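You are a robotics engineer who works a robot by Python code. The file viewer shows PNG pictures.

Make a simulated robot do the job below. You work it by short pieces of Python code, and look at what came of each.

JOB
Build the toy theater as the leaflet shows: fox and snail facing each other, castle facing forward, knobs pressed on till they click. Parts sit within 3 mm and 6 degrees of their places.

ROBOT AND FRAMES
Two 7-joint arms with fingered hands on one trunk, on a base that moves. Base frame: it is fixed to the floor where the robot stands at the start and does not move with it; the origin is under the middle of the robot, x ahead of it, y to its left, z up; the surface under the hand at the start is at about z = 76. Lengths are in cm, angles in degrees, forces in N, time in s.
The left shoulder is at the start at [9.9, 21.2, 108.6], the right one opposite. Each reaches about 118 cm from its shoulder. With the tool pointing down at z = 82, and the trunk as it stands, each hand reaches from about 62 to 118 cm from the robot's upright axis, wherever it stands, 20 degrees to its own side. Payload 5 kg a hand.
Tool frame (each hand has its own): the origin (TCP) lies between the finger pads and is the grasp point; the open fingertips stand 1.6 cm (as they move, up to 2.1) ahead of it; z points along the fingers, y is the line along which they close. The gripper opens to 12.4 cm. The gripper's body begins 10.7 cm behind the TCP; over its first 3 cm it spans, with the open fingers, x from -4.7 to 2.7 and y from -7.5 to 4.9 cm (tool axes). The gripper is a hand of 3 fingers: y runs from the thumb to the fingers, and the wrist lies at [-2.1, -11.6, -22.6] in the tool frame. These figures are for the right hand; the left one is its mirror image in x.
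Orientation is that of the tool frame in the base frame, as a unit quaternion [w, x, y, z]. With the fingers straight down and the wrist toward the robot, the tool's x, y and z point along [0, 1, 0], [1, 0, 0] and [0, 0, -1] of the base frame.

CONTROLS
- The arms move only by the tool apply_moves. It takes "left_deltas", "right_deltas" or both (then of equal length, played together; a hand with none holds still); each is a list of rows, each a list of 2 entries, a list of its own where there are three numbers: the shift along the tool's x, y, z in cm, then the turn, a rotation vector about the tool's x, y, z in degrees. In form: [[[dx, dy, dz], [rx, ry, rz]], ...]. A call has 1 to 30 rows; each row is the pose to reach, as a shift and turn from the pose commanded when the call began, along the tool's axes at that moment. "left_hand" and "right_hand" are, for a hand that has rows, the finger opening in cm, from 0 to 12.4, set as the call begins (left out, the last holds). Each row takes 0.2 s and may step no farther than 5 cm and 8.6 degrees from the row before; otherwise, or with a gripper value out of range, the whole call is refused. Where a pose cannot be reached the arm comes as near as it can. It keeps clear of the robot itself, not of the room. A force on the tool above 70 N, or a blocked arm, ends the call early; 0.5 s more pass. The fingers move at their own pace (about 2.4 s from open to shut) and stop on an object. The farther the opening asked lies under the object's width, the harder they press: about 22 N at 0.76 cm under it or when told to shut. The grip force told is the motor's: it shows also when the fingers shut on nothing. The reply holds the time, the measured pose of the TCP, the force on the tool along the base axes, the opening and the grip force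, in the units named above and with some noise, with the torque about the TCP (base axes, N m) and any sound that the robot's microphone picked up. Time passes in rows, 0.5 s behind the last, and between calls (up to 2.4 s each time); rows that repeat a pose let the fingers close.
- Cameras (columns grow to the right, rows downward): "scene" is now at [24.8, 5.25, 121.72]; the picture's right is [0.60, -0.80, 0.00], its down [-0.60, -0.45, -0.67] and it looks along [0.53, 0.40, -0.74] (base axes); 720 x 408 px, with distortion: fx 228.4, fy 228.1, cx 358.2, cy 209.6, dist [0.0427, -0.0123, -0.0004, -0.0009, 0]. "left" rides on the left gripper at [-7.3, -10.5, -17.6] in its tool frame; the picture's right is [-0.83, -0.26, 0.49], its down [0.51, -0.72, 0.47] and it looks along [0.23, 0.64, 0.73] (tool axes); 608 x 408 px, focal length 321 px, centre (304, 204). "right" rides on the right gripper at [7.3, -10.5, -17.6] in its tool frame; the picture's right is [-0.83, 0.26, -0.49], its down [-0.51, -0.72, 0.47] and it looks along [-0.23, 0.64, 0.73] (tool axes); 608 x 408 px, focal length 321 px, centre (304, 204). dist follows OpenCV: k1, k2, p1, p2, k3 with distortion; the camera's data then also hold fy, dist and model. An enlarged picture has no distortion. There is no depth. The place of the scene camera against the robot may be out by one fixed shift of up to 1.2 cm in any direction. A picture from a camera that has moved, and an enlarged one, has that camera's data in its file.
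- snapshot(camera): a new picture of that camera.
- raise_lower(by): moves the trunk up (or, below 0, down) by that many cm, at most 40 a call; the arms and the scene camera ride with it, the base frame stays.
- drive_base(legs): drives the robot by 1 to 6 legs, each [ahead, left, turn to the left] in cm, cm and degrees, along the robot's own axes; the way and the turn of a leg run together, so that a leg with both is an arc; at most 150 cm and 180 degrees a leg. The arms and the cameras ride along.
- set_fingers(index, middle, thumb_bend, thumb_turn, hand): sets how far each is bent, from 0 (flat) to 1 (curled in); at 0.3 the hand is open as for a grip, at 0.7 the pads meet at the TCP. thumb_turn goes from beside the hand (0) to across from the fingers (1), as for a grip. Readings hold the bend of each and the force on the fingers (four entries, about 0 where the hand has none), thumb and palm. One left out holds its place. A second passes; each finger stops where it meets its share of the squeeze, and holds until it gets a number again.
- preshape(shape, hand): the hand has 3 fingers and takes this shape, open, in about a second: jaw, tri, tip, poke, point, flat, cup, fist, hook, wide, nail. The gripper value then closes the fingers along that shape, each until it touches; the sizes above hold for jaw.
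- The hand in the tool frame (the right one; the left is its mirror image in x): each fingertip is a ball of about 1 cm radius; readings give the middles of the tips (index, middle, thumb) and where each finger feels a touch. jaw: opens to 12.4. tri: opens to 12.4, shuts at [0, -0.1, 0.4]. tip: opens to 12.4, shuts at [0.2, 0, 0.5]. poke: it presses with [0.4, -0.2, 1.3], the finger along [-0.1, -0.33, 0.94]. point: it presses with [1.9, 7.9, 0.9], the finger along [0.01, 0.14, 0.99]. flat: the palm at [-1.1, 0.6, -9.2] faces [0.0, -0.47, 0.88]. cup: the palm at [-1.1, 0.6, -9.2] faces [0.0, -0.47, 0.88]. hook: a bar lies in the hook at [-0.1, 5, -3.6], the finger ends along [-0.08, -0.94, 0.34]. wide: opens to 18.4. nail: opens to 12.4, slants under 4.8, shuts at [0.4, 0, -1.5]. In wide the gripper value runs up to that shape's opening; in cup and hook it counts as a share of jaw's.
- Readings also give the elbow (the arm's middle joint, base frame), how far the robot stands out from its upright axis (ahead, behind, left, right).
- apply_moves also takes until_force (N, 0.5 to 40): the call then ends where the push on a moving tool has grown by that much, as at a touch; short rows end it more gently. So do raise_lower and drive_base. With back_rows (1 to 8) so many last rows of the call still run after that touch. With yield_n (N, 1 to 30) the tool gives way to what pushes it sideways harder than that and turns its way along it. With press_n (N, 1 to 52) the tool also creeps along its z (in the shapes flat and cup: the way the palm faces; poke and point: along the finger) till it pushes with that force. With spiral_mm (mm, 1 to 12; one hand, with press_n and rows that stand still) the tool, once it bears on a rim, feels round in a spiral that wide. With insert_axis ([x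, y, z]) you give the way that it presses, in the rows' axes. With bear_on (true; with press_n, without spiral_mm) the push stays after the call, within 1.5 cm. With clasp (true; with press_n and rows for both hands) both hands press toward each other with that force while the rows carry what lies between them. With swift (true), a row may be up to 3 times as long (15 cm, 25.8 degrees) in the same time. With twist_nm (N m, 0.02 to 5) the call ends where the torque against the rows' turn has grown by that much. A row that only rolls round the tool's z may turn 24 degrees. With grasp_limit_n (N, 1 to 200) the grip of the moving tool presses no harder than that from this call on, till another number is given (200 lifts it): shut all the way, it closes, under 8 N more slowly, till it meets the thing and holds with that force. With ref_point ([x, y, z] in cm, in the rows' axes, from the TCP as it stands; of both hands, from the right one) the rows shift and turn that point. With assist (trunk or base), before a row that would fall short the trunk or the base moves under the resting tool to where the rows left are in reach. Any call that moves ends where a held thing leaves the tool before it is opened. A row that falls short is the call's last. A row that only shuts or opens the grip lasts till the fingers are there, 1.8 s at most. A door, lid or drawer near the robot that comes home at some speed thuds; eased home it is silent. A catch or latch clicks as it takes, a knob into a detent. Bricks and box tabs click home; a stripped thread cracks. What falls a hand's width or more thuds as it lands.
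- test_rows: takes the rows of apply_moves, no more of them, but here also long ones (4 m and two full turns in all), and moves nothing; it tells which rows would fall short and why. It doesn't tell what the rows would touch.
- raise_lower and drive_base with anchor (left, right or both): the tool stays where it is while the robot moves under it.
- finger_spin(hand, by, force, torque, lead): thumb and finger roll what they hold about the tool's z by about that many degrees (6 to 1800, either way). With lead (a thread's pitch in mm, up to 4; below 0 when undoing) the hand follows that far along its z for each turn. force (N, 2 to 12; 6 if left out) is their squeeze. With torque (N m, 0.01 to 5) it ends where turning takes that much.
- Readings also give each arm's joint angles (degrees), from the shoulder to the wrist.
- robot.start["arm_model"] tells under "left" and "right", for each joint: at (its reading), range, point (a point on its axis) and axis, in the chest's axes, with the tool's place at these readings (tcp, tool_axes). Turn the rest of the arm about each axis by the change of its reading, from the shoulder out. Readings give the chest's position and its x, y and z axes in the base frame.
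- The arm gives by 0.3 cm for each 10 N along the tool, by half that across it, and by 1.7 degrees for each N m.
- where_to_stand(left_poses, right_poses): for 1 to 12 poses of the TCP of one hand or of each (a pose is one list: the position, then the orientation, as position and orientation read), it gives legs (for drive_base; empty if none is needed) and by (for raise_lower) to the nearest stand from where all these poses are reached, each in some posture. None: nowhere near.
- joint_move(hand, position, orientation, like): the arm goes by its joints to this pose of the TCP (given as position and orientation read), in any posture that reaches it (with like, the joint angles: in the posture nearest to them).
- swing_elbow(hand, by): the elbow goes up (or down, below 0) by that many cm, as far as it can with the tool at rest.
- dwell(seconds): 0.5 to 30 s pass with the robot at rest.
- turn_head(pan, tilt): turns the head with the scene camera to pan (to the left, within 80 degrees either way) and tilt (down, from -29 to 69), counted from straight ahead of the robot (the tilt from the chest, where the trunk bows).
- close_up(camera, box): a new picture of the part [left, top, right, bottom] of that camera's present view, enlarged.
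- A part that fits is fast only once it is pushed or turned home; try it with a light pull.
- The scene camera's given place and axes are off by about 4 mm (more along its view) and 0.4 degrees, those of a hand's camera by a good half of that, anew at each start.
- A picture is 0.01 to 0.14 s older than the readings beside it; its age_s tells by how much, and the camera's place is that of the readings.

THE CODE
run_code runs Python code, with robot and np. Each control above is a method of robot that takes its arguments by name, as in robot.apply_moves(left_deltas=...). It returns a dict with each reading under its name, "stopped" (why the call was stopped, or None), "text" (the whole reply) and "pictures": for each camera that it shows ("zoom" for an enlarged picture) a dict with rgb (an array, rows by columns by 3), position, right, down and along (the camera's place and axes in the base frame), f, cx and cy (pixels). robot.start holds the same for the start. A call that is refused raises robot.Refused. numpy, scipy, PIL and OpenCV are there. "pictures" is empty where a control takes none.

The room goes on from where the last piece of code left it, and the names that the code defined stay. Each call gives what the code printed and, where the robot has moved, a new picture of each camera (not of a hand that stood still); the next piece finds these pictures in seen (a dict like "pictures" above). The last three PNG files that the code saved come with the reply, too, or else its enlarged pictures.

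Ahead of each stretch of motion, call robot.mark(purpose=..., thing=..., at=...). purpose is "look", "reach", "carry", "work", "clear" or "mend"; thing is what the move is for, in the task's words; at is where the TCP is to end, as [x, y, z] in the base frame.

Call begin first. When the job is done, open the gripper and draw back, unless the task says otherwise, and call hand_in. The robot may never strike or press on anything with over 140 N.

Request:
begin()

```text
The code runs in /workdir/runs/start0.
t: 0.0
left_position: [52.88, 65.54, 103.79]
left_orientation: [0.0, 0.707, 0.707, 0.0]
left_contact_force: [1.1, 0.5, 0.6]
left_ft_torque: [-0.06, 0.02, 0.03]
left_finger_gap: 12.35
left_grasp_force: 0.1
left_shape: jaw
left_bend: [0.3, 0.3, 0.3, 0.97]
left_finger forces: [0.0, 0.0, 0.0, 0.0, 0.0, 0.0]
left_fingertips: [[-0.88, 7.06, 0.39], [1.58, 7.12, 0.49], [0.03, -7.22, 0.2]]
left_joint angles: [30.0, 69.6, 50.7, 109.8, 77.9, -100.1, 3.6]
left_elbow: [10.77, 67.01, 94.4]
right_position: [71.6, 3.53, 98.95]
right_orientation: [0.0, 0.707, 0.707, 0.0]
right_contact_force: [-0.2, 0.0, 0.1]
right_ft_torque: [0.0, 0.0, -0.01]
right_finger_gap: 12.35
right_grasp_force: 0.0
right_shape: jaw
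right_bend: [0.3, 0.3, 0.3, 0.97]
right_finger forces: [0.0, 0.1, 0.0, 0.0, 0.1, 0.0]
right_fingertips: [[0.86, 7.1, 0.39], [-1.58, 7.16, 0.57], [-0.02, -7.24, 0.26]]
right_joint angles: [108.3, 20.0, -52.5, 113.6, 43.9, -115.2, 65.0]
right_elbow: [54.54, -34.86, 96.57]
trunk travel left (down, up): [-27.5, 28.8]
robot x, y, heading: [-0.02, -0.15, -0.0]
stands out: [81.2, 29.7, 76.6, 43.5]
chest position: [8.28, 0.12, 109.76]
chest axes: [[0.8074, 0.0, -0.59], [0.0, 1.0, 0.0], [0.59, 0.0, 0.8074]]
head pan, tilt: [36.8, 48.1]
at 0 s; pictures: scene, right, left
```

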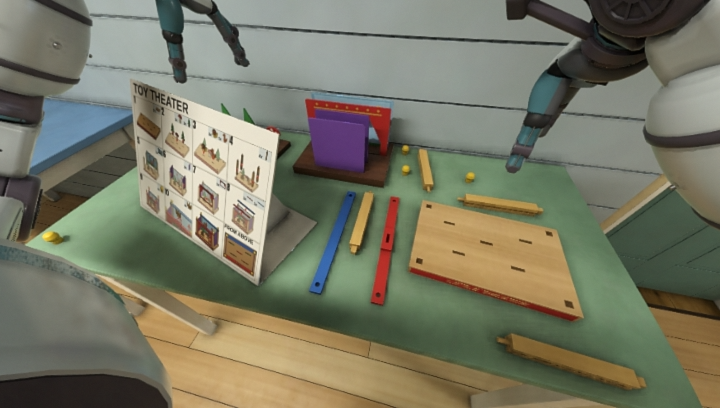

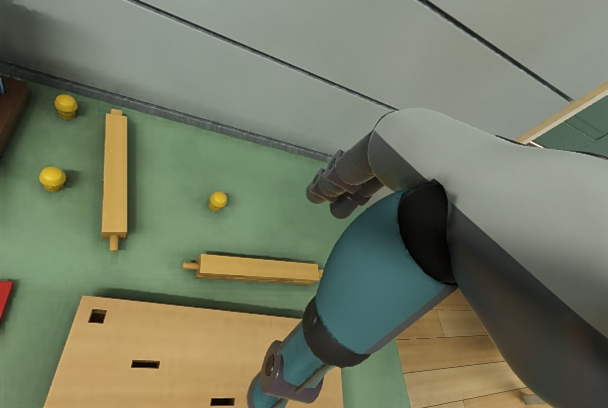

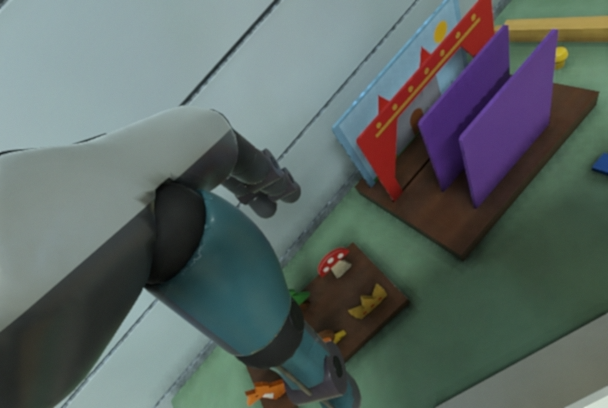

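```python
import numpy as np, cv2
from PIL import Image
print(robot.start.keys())
print({k:(v if k!='rgb' else v.shape) for k,v in robot.start['pictures']['scene'].items()})
r=robot.close_up(camera='scene', box=[120,70,290,290])
z=r['pictures']['zoom']
print({k:(v if k!='rgb' else v.shape) for k,v in z.items()})
print(r['text'])
```

```text
dict_keys(['stopped', 'text', 't', 'left_position', 'left_orientation', 'left_contact_force', 'left_ft_torque', 'left_finger_gap', 'left_grasp_force', 'left_shape', 'left_bend', 'left_finger forces', 'left_fingertips', 'left_joint angles', 'left_elbow', 'right_position', 'right_orientation', 'right_contact_force', 'right_ft_torque', 'right_finger_gap', 'right_grasp_force', 'right_shape', 'right_bend', 'right_finger forces', 'right_fingertips', 'right_joint angles', 'right_elbow', 'trunk travel left (down, up)', 'robot x, y, heading', 'stands out', 'chest position', 'chest axes', 'head pan, tilt', 'pictures', 'arm_model'])
{'position': array([ 24.8 ,   5.25, 121.72]), 'right': array([ 0.5993, -0.8005,  0.    ]), 'down': array([-0.5956, -0.4459, -0.6682]), 'along': array([ 0.5349,  0.4004, -0.744 ]), 'f': 228.4, 'cx': 358.2, 'cy': 209.6, 'fy': 228.1, 'dist': array([ 0.0427, -0.0123, -0.0004, -0.0009,  0.    ]), 'model': 'radial', 'age_s': 0.041, 'rgb': (408, 720, 3)}
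{'position': array([ 24.8 ,   5.25, 121.72]), 'right': array([ 0.5993, -0.8005,  0.    ]), 'down': array([-0.5956, -0.4459, -0.6682]), 'along': array([ 0.5349,  0.4004, -0.744 ]), 'f': 432.8, 'cx': 641.6, 'cy': 260.1, 'age_s': 0.041, 'rgb': (411, 720, 3)}
1.89 times; it has an f, cx and cy of its own
at 0 s; pictures: 002_zoom.png
```

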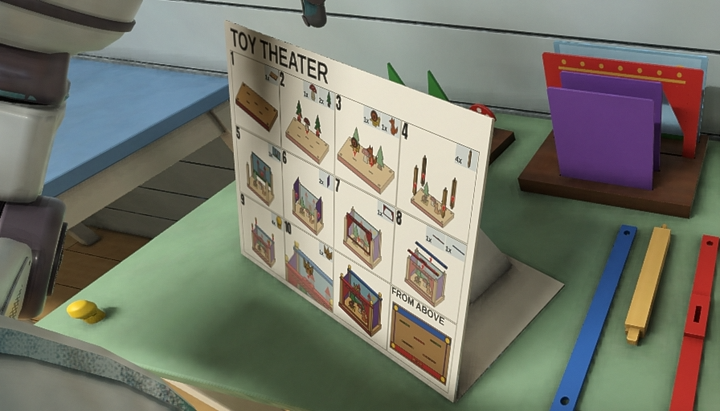

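```python
def ray(p,u,v):
    if 'dist' in p:
        K=np.array([[p['f'],0,p['cx']],[0,p.get('fy',p['f']),p['cy']],[0,0,1]])
        x,y=cv2.undistortPoints(np.array([[[u,v]]],float),K,np.array(p['dist'])).ravel()
    else:
        x=(u-p['cx'])/p['f'];y=(v-p['cy'])/p['f']
    d=np.array(p['right'])*x+np.array(p['down'])*y+np.array(p['along'])
    return d/np.linalg.norm(d)
def onz(p,u,v,z):
    d=ray(p,u,v);o=np.array(p['position']);return o+d*(z-o[2])/d[2]
def proj(p,P):
    P=np.atleast_2d(np.array(P,float))-np.array(p['position'])
    c=np.stack([P@p['right'],P@p['down'],P@p['along']],1)
    if 'dist' in p:
        K=np.array([[p['f'],0,p['cx']],[0,p.get('fy',p['f']),p['cy']],[0,0,1]])
        return cv2.projectPoints(c,np.zeros(3),np.zeros(3),K,np.array(p['dist']))[0].reshape(-1,2)
    return np.stack([c[:,0]/c[:,2]*p['f']+p['cx'],c[:,1]/c[:,2]*p['f']+p['cy']],1)
def zoom(cam,cx,cy,k=6):
    W,H=(720,408) if cam=='scene' else (608,408)
    w=W/k;h=H/k
    l=min(max(cx-w/2,0),W-w);t=min(max(cy-h/2,0),H-h)
    return robot.close_up(camera=cam,box=[float(l),float(t),float(l+w),float(t+h)])['pictures']['zoom']
zs=[zoom('scene',190,y) for y in (110,150,190)]+[zoom('scene',215,y) for y in (150,200,250)]
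for z in zs: print(z['f'],z['cx'],z['cy'],z['rgb'].shape)
z0=r['pictures']['zoom']
c=np.array([[225,20],[494,118],[457,400],[241,254]],float)
# homography: sheet -> normalised camera coords
n=(c-[z0['cx'],z0['cy']])/z0['f']
SW,SH=1800,1500
Hs=cv2.getPerspectiveTransform(np.float32([[0,0],[SW,0],[SW,SH],[0,SH]]),np.float32(n))
acc=np.zeros((SH,SW,3));wt=np.zeros((SH,SW,1))
for z in zs:
    K=np.array([[z['f'],0,z['cx']],[0,z['f'],z['cy']],[0,0,1]])
    M=K@Hs
    im=cv2.warpPerspective(z['rgb'].astype(np.float32),M,(SW,SH),flags=cv2.INTER_CUBIC|cv2.WARP_INVERSE_MAP)
    m=np.zeros(z['rgb'].shape[:2],np.float32);m[4:-4,4:-4]=1
    w=cv2.warpPerspective(m,M,(SW,SH),flags=cv2.INTER_NEAREST|cv2.WARP_INVERSE_MAP)[...,None]
    acc+=im*w;wt+=w
sheet=np.clip(acc/np.maximum(wt,1e-6),0,255).astype(np.uint8)
Image.fromarray(sheet).save('sheet.png')
```

```text
1392.6 1355.7 798.7 (411, 720, 3)
1392.6 1358.4 562.5 (411, 720, 3)
1396.0 1362.4 324.1 (411, 720, 3)
1389.2 1210.7 562.6 (411, 720, 3)
1389.2 1212.2 263.6 (411, 720, 3)
1392.6 1213.8 -38.7 (411, 720, 3)
at 0 s; pictures: sheet.png
```

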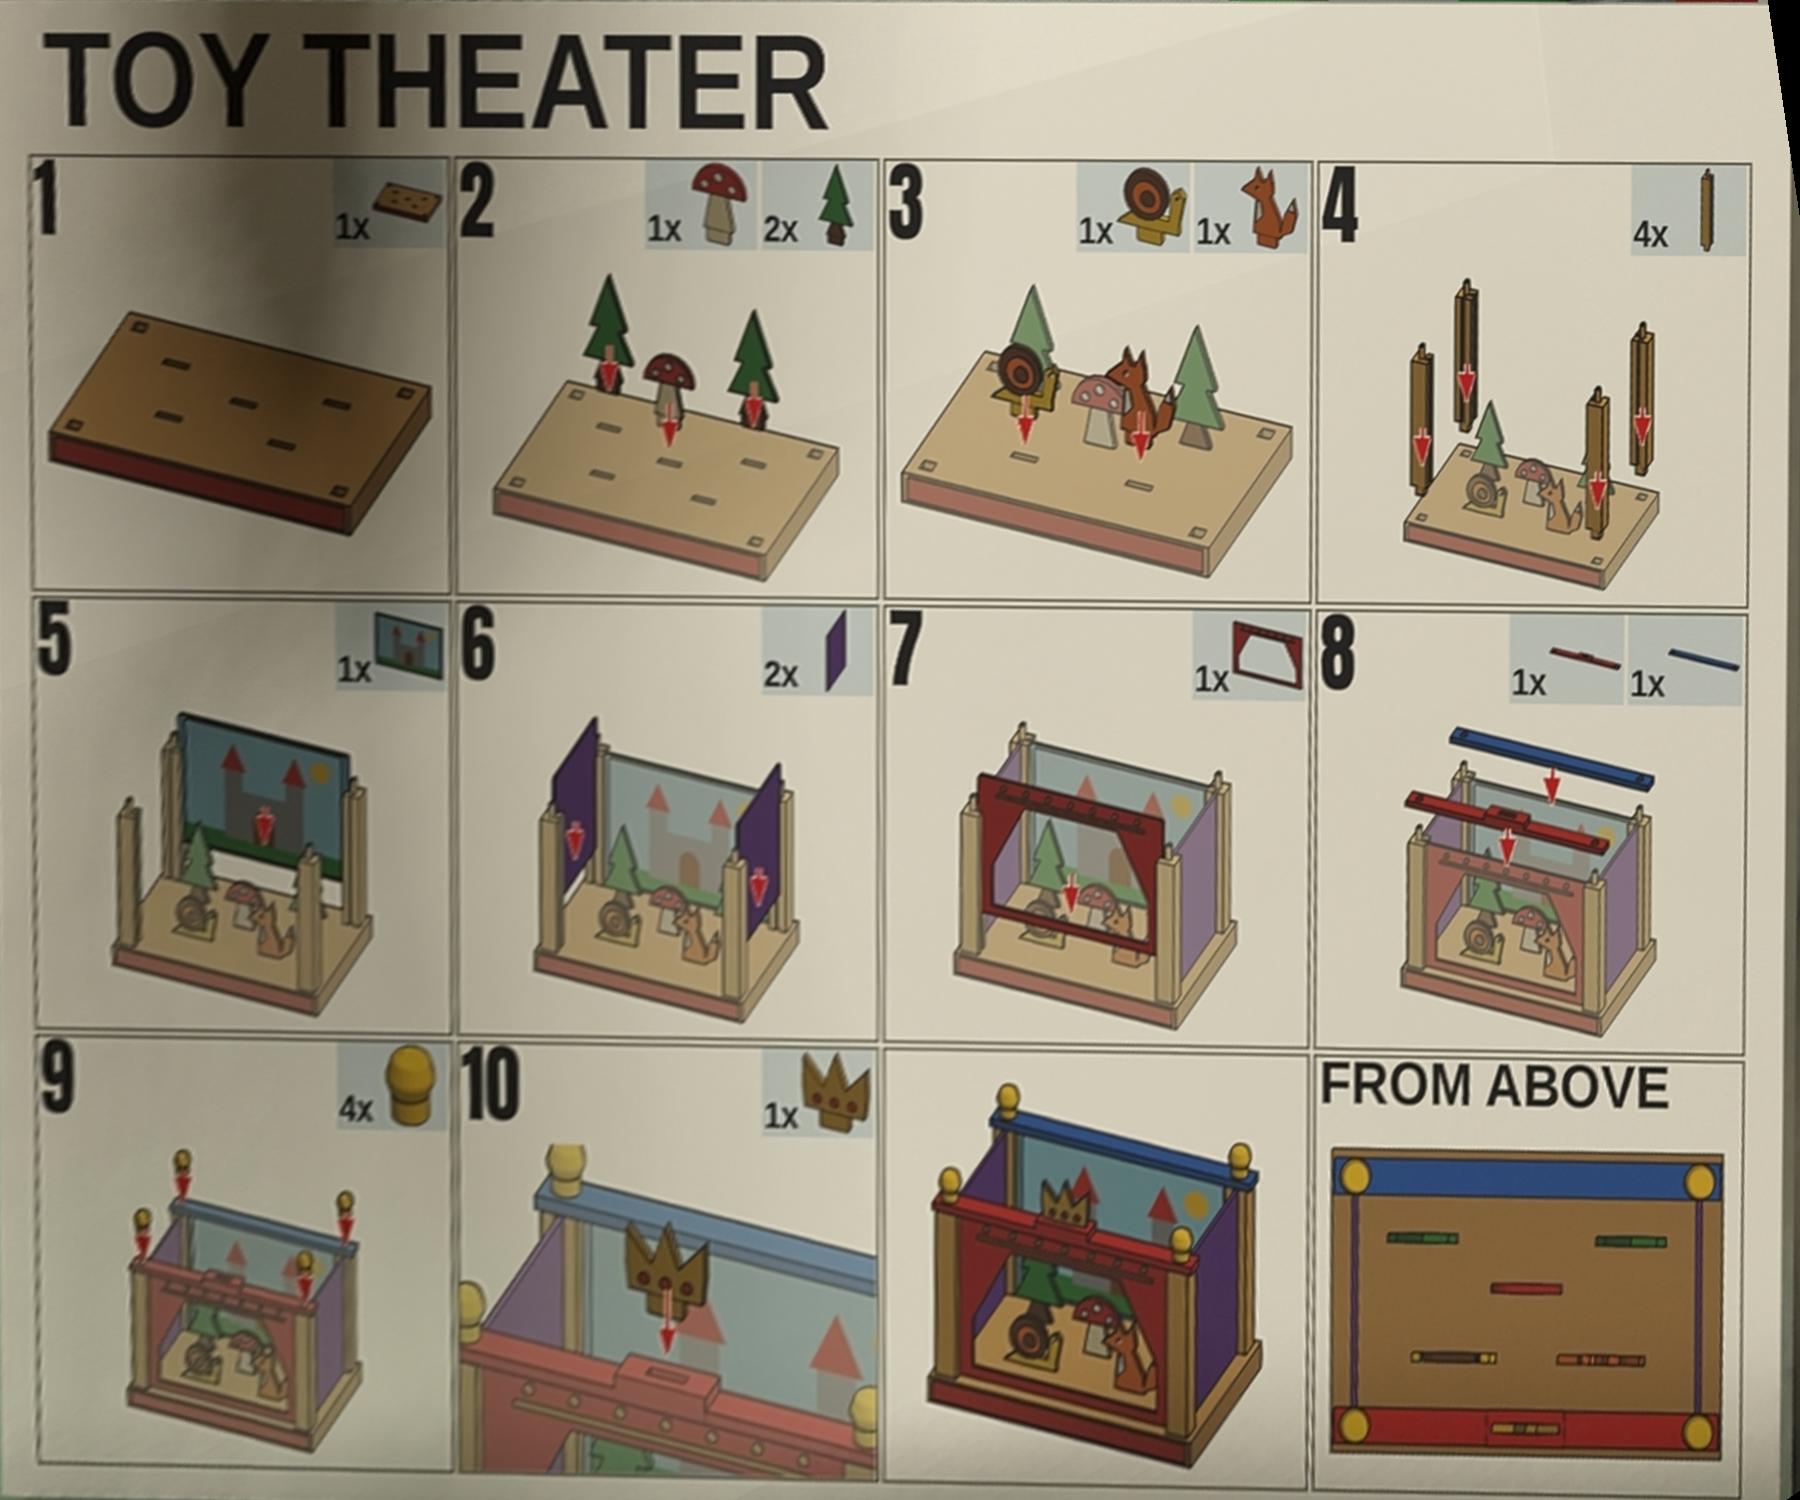

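```python
def sv(name,*ims,cols=2):
    ims=[i['rgb'] if isinstance(i,dict) else i for i in ims]
    h=max(i.shape[0] for i in ims);w=max(i.shape[1] for i in ims)
    cols=min(cols,len(ims));rows=(len(ims)+cols-1)//cols
    o=np.zeros((rows*h,cols*w,3),np.uint8)
    for k,i in enumerate(ims):
        o[(k//cols)*h:(k//cols)*h+i.shape[0],(k%cols)*w:(k%cols)*w+i.shape[1]]=i
    Image.fromarray(o).save(name)
A=[zoom('scene',495,255,3),zoom('scene',350,135,4),zoom('scene',360,245,3),zoom('scene',570,360,4)]
sv('a.png',*A)
B=[zoom('right',110,170,2.5),zoom('right',250,250,3),zoom('left',330,320,2.5),zoom('left',460,130,2)]
sv('b.png',*B)
sv('c.png',cv2.resize(sheet[160:600,880:1750],None,fx=2,fy=2,interpolation=cv2.INTER_CUBIC),cv2.resize(sheet[600:1040,30:900],None,fx=2,fy=2,interpolation=cv2.INTER_CUBIC),cols=1)
print(robot.start['arm_model'])
```

```text
{'left': {'at': [29.95, 69.58, 50.73, 109.75, 77.85, -100.12, 3.64], 'range': [[-66.0, 170.0], [-23.0, 147.0], [-147.0, 147.0], [2.0, 144.0], [-164.0, 164.0], [-115.0, 115.0], [-172.0, 172.0]], 'point': [[2.0, 12.79, 0.0], [2.0, 21.17, 0.0], [4.5, 34.62, -4.34], [11.0, 66.98, -11.07], [13.46, 69.59, 3.06], [16.96, 67.71, 32.83], [22.22, 67.71, 31.23]], 'axis': [[0.0, -1.0, 0.0], [0.8664, 0.0, 0.4993], [-0.1742, -0.9372, 0.3023], [0.9669, -0.2209, -0.1275], [-0.1164, 0.0625, -0.9912], [-0.0184, -0.998, -0.0608], [-0.9571, 0.0, 0.2897]], 'slides': [False, False, False, False, False, False, False], 'tcp': [39.61, 65.58, 21.45], 'tool_axes': [[0.0, 1.0, 0.0], [0.8073, 0.0, 0.5901], [0.5901, 0.0, -0.8073]]}, 'right': {'at': [108.32, 20.0, -52.51, 113.58, 43.87, -115.17, 65.0], 'range': [[-66.0, 170.0], [-23.0, 147.0], [-147.0, 147.0], [2.0, 144.0], [-164.0, 164.0], [-115.0, 115.0], [-172.0, 172.0]], 'point': [[2.0, -12.8, 0.0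], [2.0, -21.17, 0.0], [14.8, -26.08, 4.24], [44.91, -34.86, 16.51], [43.76, -23.33, 25.35], [34.87, 1.3, 40.05], [40.14, 1.3, 38.46]], 'axis': [[0.0, -1.0, 0.0], [0.3143, 0.0, -0.9493], [0.892, -0.3421, 0.2954], [-0.447, -0.5718, 0.6879], [-0.296, 0.8202, 0.4895], [0.2627, -0.4228, 0.8673], [0.957, 0.0, -0.2899]], 'slides': [False, False, False, False, False, False, False], 'tcp': [57.52, 3.44, 28.67], 'tool_axes': [[0.0001, 1.0, 0.0002], [0.8075, -0.0001, 0.5898], [0.5898, 0.0001, -0.8075]]}}
at 0 s; pictures: a.png, b.png, c.png
```

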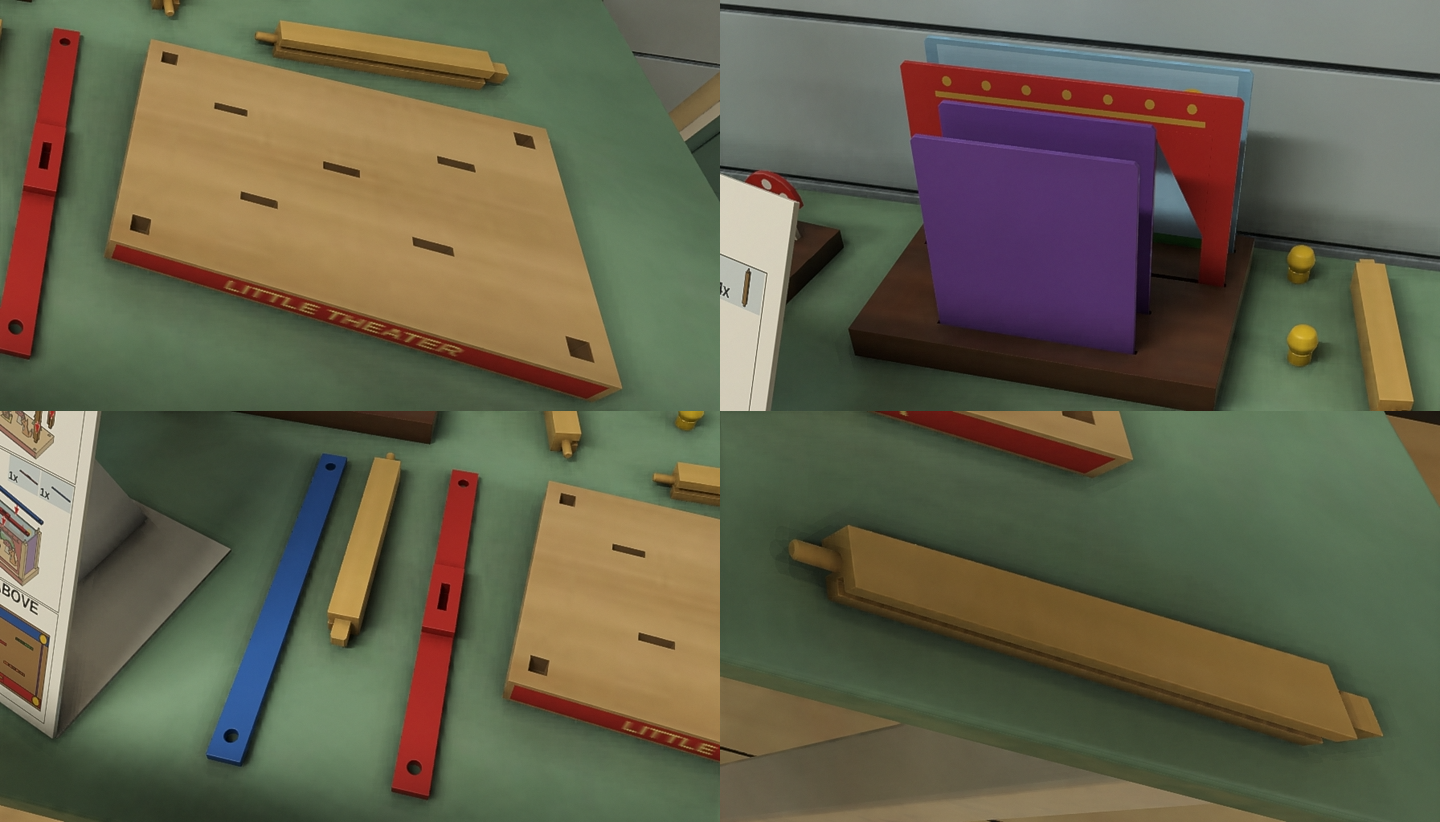

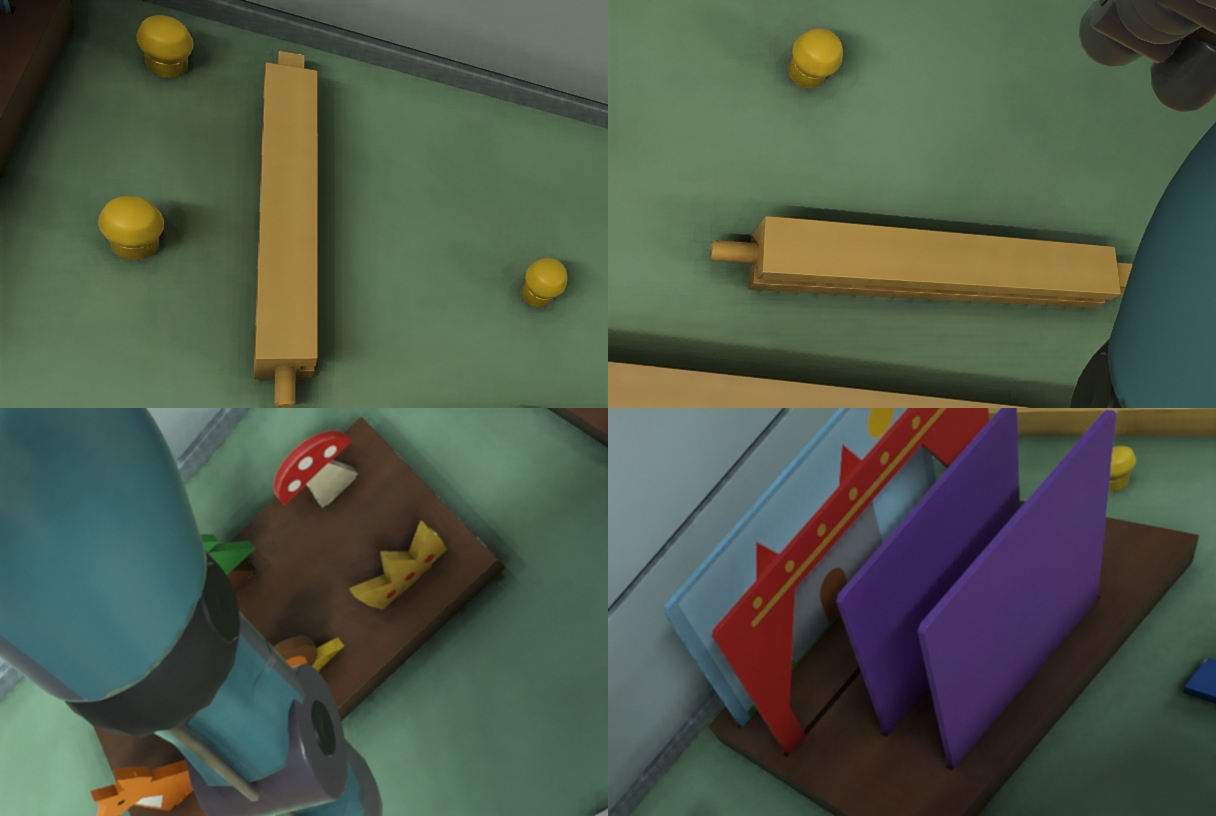

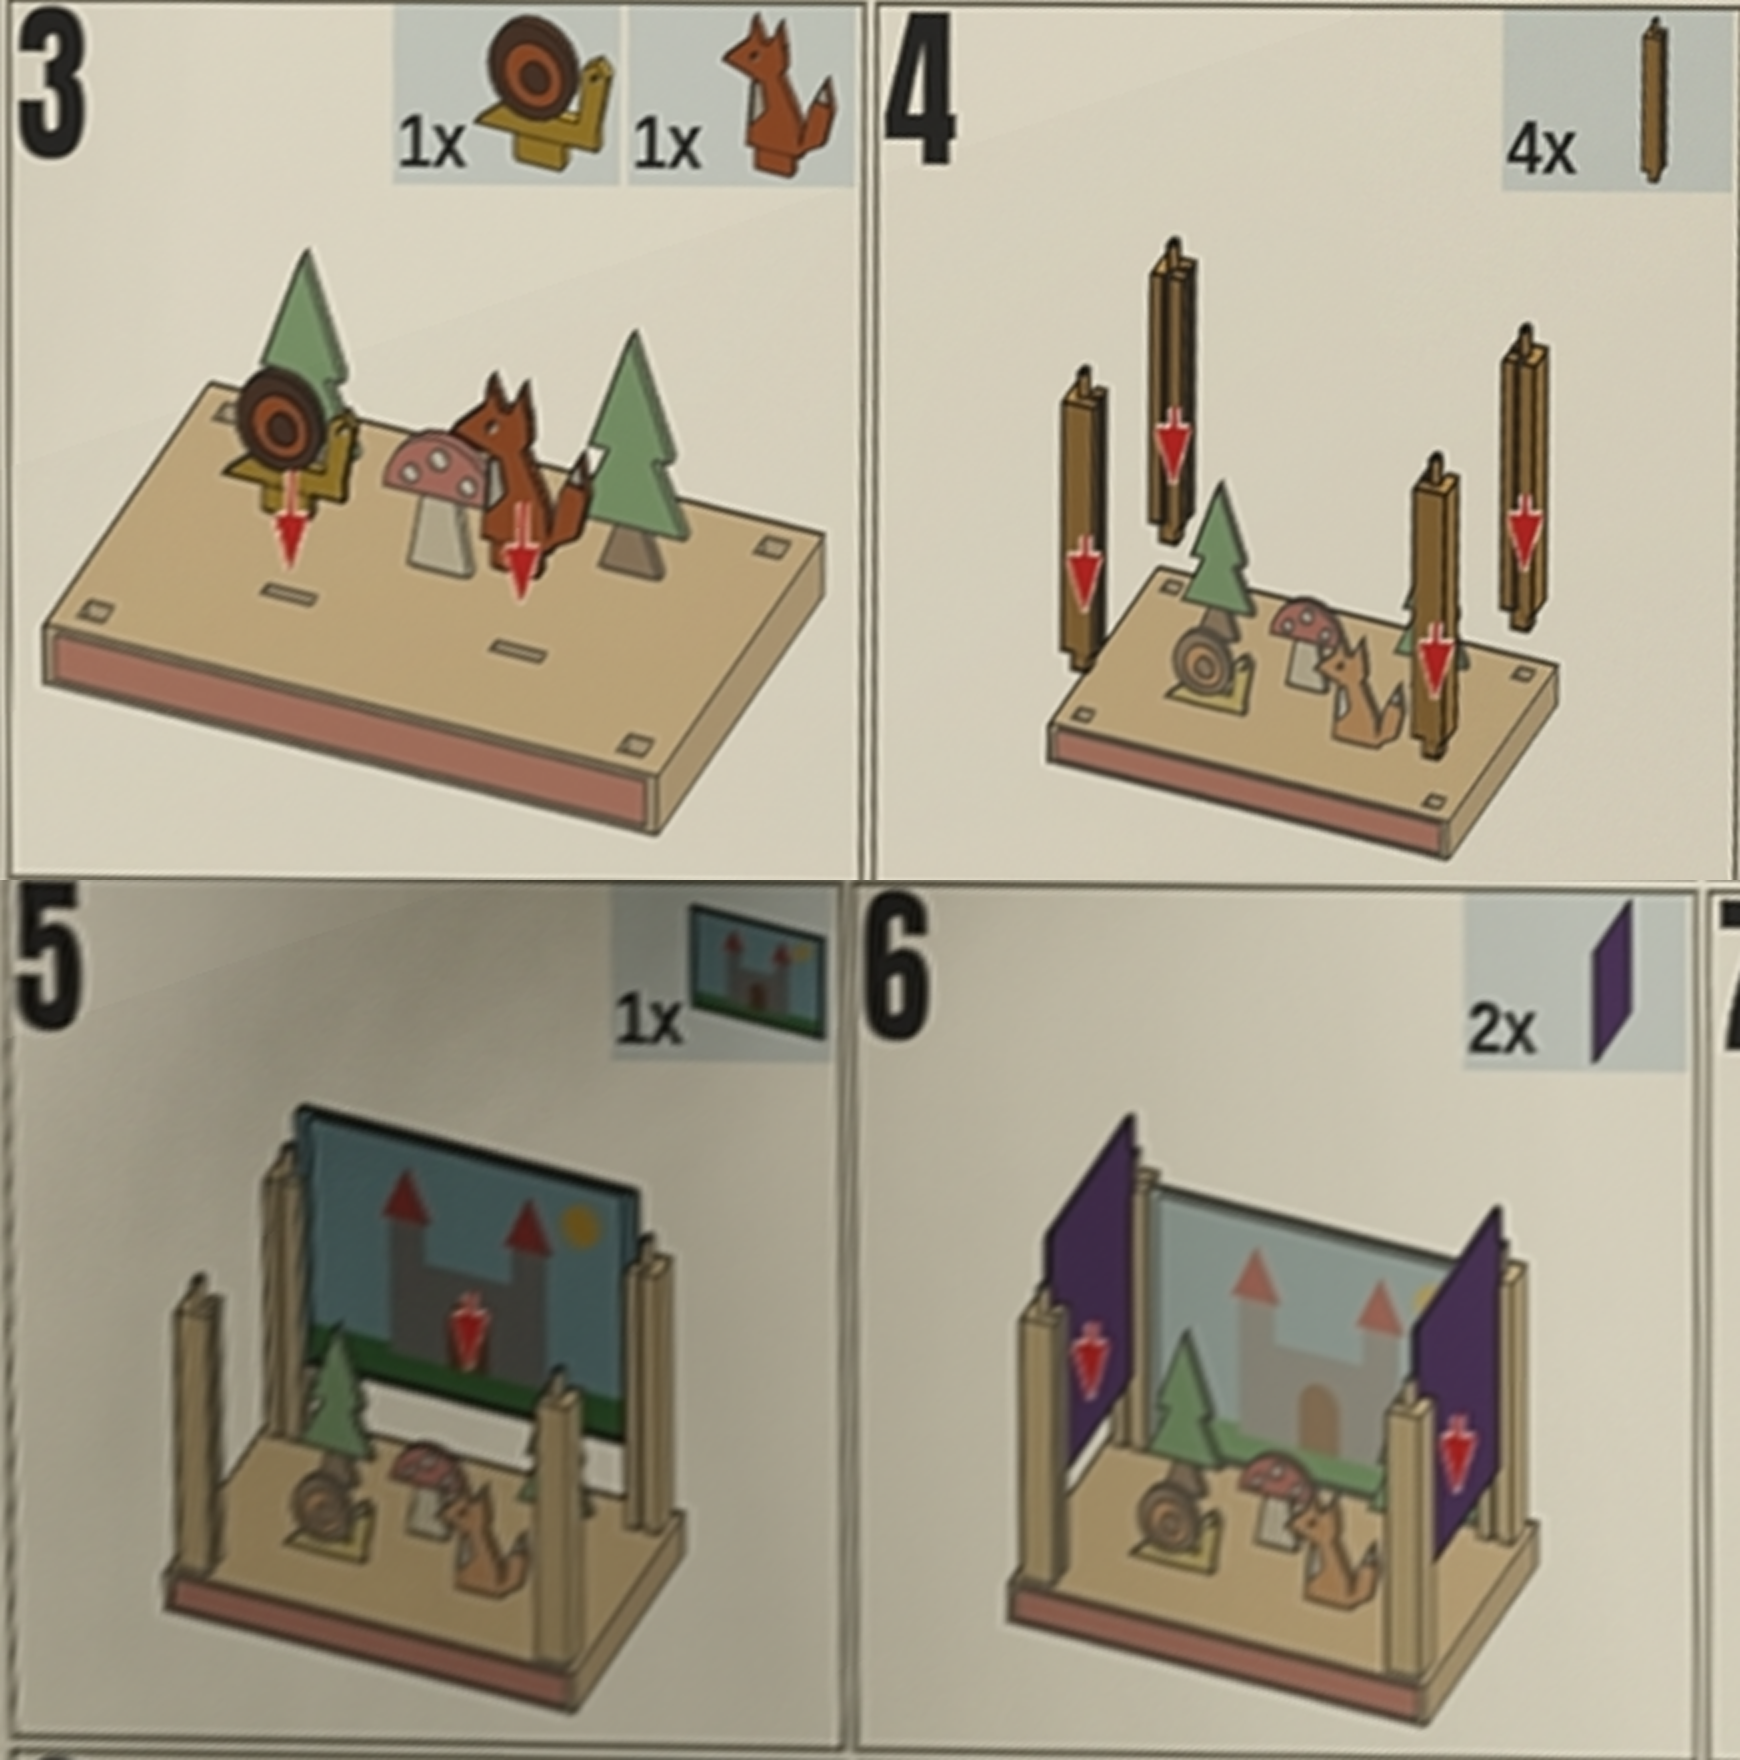

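```python
def tri(*obs):
    M=np.zeros((3,3));b=np.zeros(3)
    for p,u,v in obs:
        d=ray(p,u,v);o=np.array(p['position']);Q=np.eye(3)-np.outer(d,d);M+=Q;b+=Q@o
    X=np.linalg.solve(M,b)
    res=[np.linalg.norm(np.cross(X-np.array(p['position']),ray(p,u,v))) for p,u,v in obs]
    return X,np.round(res,2)
np.set_printoptions(precision=2,suppress=True,linewidth=160)
S0=robot.start['pictures']['scene'];R0=robot.start['pictures']['right'];L0=robot.start['pictures']['left']
print('board BL corner',tri((A[0],151,40),(R0,82,296)))
print('hole BL',tri((A[0],170,58),(R0,97.5,316.5)))
print('slot treeL',tri((A[0],230.5,109),(R0,145.5,364.5)))
print('slot mush',tri((A[0],341.5,169.5),(R0,222.5,402)))
print('knob1',tri((A[1],581,258),(B[0],165,38)))
print('knob2',tri((A[1],582,338),(B[0],131,219)))
print('post corner',tri((A[0],281,21),(B[1],158,217)),tri((A[0],487,51),(B[1],508,248)))
print('purple top',tri((A[1],192,137),(B[3],312,222)),tri((A[1],417,162),(B[3],507,4)))
# top view
def topview(p,z,x0=20,x1=110,y0=-45,y1=105,s=10):
    ys=np.arange(y1,y0,-1/s);xs=np.arange(x1,x0,-1/s)
    X,Y=np.meshgrid(xs,ys,indexing='ij')
    P=np.stack([X.ravel(),Y.ravel(),np.full(X.size,z)],1)
    Pc=P-np.array(p['position']);c=np.stack([Pc@p['right'],Pc@p['down'],Pc@p['along']],1)
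    x=c[:,0]/c[:,2];y=c[:,1]/c[:,2]
    if 'dist' in p:
        k1,k2,p1,p2,_=p['dist'];r2=x*x+y*y;k=1+k1*r2+k2*r2*r2
        bad=r2>4
        x,y=x*k+2*p1*x*y+p2*(r2+2*x*x),y*k+p1*(r2+2*y*y)+2*p2*x*y
        x[bad]=-100
    u=x*p['f']+p['cx'];v=y*p.get('fy',p['f'])+p['cy'];u[c[:,2]<=0]=-100
    im=cv2.remap(p['rgb'],u.reshape(X.shape).astype(np.float32),v.reshape(X.shape).astype(np.float32),cv2.INTER_CUBIC)
    im=im.copy()
    for xx in range(int(np.ceil(x0/10))*10,int(x1)+1,10):
        cv2.line(im,(0,int((x1-xx)*s)),(im.shape[1],int((x1-xx)*s)),(255,255,255),1);cv2.putText(im,str(xx),(2,int((x1-xx)*s)-2),0,.5,(255,255,0))
    for yy in range(int(np.ceil(y0/10))*10,int(y1)+1,10):
        cv2.line(im,(int((y1-yy)*s),0),(int((y1-yy)*s),im.shape[0]),(255,255,255),1);cv2.putText(im,str(yy),(int((y1-yy)*s)+2,14),0,.5,(255,255,0))
    return im
sv('a.png',topview(S0,76))
```

```text
board BL corner (array([69.3 , 17.04, 77.92]), array([0.03, 0.03]))
hole BL (array([68.16, 14.71, 78.08]), array([0.06, 0.06]))
slot treeL (array([65.99,  8.38, 78.02]), array([0.09, 0.09]))
slot mush (array([65.55, -0.49, 77.9 ]), array([0.07, 0.07]))
knob1 (array([89.13, 33.19, 77.13]), array([0.02, 0.02]))
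knob2 (array([79.48, 27.7 , 77.12]), array([0.04, 0.04]))
post corner (array([79.34,  8.82, 77.25]), array([0.01, 0.01])) (array([86.54, -7.11, 77.26]), array([0.11, 0.11]))
purple top (array([63.03, 49.65, 93.63]), array([0.35, 0.35])) (array([68.66, 36.01, 93.75]), array([0.21, 0.21]))
at 0 s; pictures: a.png
```

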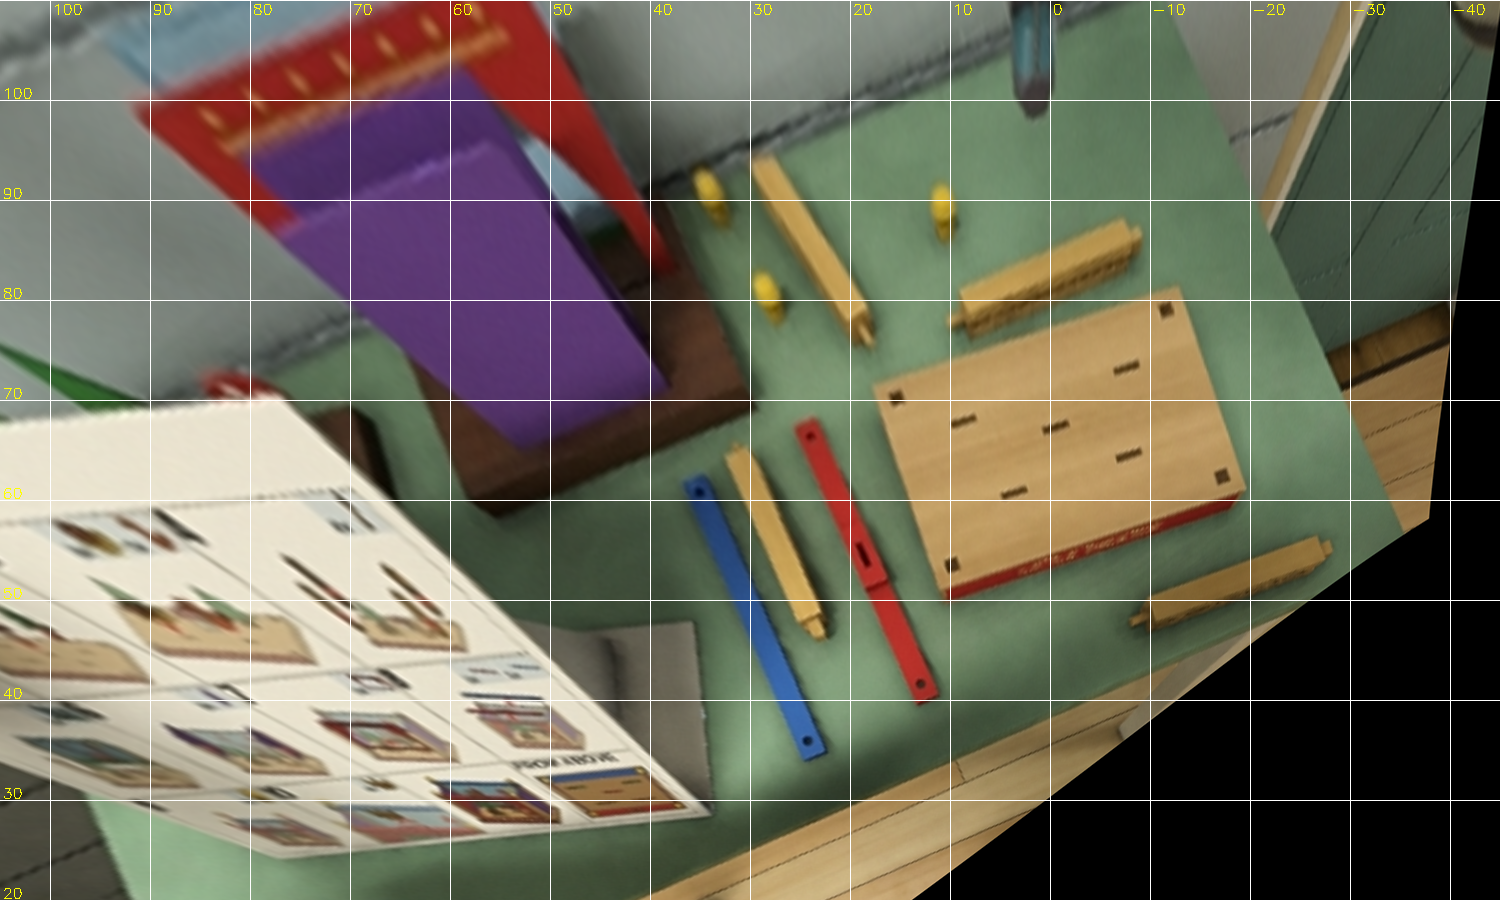

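```python
from scipy.optimize import least_squares
from scipy.spatial.transform import Rotation as Rot
ZT=75.05
bl=onz(z0,241,254,ZT+.2);br=onz(z0,457,400,ZT+.2)
e=(br-bl)/np.linalg.norm(br-bl)
def closest_perp(p,u,v,base):
    d=ray(p,u,v);o=np.array(p['position']);t=((base-o)@e)/(d@e);return o+t*d
tl=closest_perp(z0,225,20,bl);tr=closest_perp(z0,494,118,br)
print('leaflet',bl,br,tl,tr)
print('board',[onz(A[0],*q,78.0) for q in [(151,40),(546,128),(622,387),(107,241)]])
print('holes',[onz(A[0],*q,78.0) for q in [(170,58),(524,140.5),(580,349),(140.5,224.5)]])
print('slots',[onz(A[0],*q,78.0) for q in [(230.5,109),(456,164),(341.5,169.5),(259,200.5),(433,246.5)]])
print('knob4',onz(z0,84,308,77.2))
print('fig rack',[onz(B[2],*q,77.0) for q in [(362,10),(502,156)]], onz(A[1],122,230,77), tri((B[2],362,10),(A[1],122,230)))
print('mush top',tri((B[2],305,38),(A[1],50,174)))
print('rack',tri((B[3],589,128),(A[1],496,388)),tri((B[3],58,200),(A[1],205,38)),tri((B[3],106,226),(A[1],182,62)))
AM=robot.start['arm_model']
def q2R(q): return Rot.from_quat([q[1],q[2],q[3],q[0]]).as_matrix()
def R2q(R):
    q=Rot.from_matrix(R).as_quat();return [float(q[3]),float(q[0]),float(q[1]),float(q[2])]
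def rodr(a,t):
    K=np.array([[0,-a[2],a[1]],[a[2],0,-a[0]],[-a[1],a[0],0]]);return np.eye(3)+np.sin(t)*K+(1-np.cos(t))*K@K
MOD={}
for h in ('left','right'):
    m=AM[h];ax=np.array(m['axis']);ax/=np.linalg.norm(ax,axis=1)[:,None]
    U,_,Vt=np.linalg.svd(np.array(m['tool_axes']).T)
    MOD[h]=dict(at=np.array(m['at']),rng=np.array(m['range']),pt=np.array(m['point']),ax=ax,tcp=np.array(m['tcp']),R=U@Vt)
def fk(h,q,chest):
    m=MOD[h];R=chest[1].copy();t=chest[0].copy();pts=[];axs=[]
    for i in range(7):
        p=R@m['pt'][i]+t;a=R@m['ax'][i];pts.append(p);axs.append(a)
        Q=rodr(a,np.radians(q[i]-m['at'][i]));R=Q@R;t=Q@(t-p)+p
    return R@m['tcp']+t,R@m['R'],np.array(pts),np.array(axs)
def chest_of(r): return np.array(r['chest position']),np.array(r['chest axes']).T
st=robot.start
for h in MOD:
    o=fk(h,st[h+'_joint angles'],chest_of(st));print(o[0],o[1],o[2],sep='\n')
```

```text
leaflet [24.08 77.85 75.25] [29.   34.18 75.25] [ 39.93  79.64 102.14] [ 44.49  35.93 102.09]
board [array([69.23, 17.05, 78.  ]), array([ 79.  , -12.09,  78.  ]), array([ 59.65, -18.54,  78.  ]), array([49.7 , 10.78, 78.  ])]
holes [array([68.24, 14.78, 78.  ]), array([ 76.61, -10.9 ,  78.  ]), array([ 60.74, -16.26,  78.  ]), array([52.24,  9.51, 78.  ])]
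slots [array([65.99,  8.47, 78.  ]), array([71.09, -7.16, 78.  ]), array([65.42, -0.41, 78.  ]), array([59.13,  3.55, 78.  ]), array([62.75, -7.35, 78.  ])]
knob4 [ 8.3  80.49 77.2 ]
fig rack [array([68.99, 66.69, 77.  ]), array([57.02, 63.02, 77.  ])] [68.7  68.12 77.  ] (array([67.91, 66.51, 78.23]), array([0.32, 0.32]))
mush top (array([64.26, 68.86, 84.36]), array([0.47, 0.47]))
rack (array([69.29, 28.99, 78.91]), array([0.43, 0.43])) (array([74.56, 59.79, 93.86]), array([0.42, 0.42])) (array([70.42, 58.09, 93.79]), array([0.32, 0.32]))
[ 52.93  65.64 103.75]
[[ 0.  1.  0.]
 [ 1. -0.  0.]
 [ 0.  0. -1.]]
[[  9.89  12.91 108.58]
 [  9.89  21.29 108.58]
 [  9.36  34.74 103.61]
 [ 10.65  67.1   94.35]
 [ 20.96  69.7  104.31]
 [ 41.34  67.78 126.29]
 [ 44.65  67.78 121.9 ]]
[71.61  3.56 98.95]
[[-0.  1. -0.]
 [ 1.  0. -0.]
 [-0. -0. -1.]]
[[  9.89 -12.68 108.58]
 [  9.89 -21.05 108.58]
 [ 22.73 -25.96 104.45]
 [ 54.28 -34.74  96.58]
 [ 58.56 -23.21 104.4 ]
 [ 60.05   1.42 121.51]
 [ 63.37   1.42 117.12]]
at 0 s; pictures: none, as the robot has not moved
```

```python
for n,uv,z in [('fox',(150,380),81),('foxfoot',(190,370),78),('snail',(295,245),81.5),('crown',(405,165),80),('mushfoot',(340,85),78),('treefoot',(245,172),78),('rackFR',(502,156),78),('rackBR',(362,10),78)]:
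    print(n,onz(B[2],*uv,z))
C=[zoom('scene',250,125,6),zoom('left',270,360,4),zoom('left',360,290,5),zoom('scene',50,230,6)]
sv('a.png',*C)
def Rz(d): return Rot.from_euler('z',d,degrees=True).as_matrix()
RD=np.array([[0,1,0],[1,0,0],[0,0,-1.]])
def down(yaw): return Rz(yaw)@RD
def pose(p,R): return [float(x) for x in p]+R2q(R)
r=robot.where_to_stand(left_poses=[pose([64,69,83],down(20)),pose([52,85,83],down(20)),pose([71,-7,84],down(18)),pose([59,3.5,83],down(18)),pose([66,43,112],down(18))],right_poses=[pose([51,-18,77],down(-70)),pose([83,0,77],down(20)),pose([54,18,77],down(-70))])
print(r['text'])
```

```text
fox [53.18 84.44 81.  ]
foxfoot [53.58 83.71 78.  ]
snail [56.03 74.09 81.5 ]
crown [57.77 67.42 80.  ]
mushfoot [64.58 69.61 78.  ]
treefoot [62.44 77.2  78.  ]
rackFR [56.69 62.91 78.  ]
rackBR [68.4 66.5 78. ]
legs: []
by: 10.0
at 0 s; pictures: scene, a.png
```

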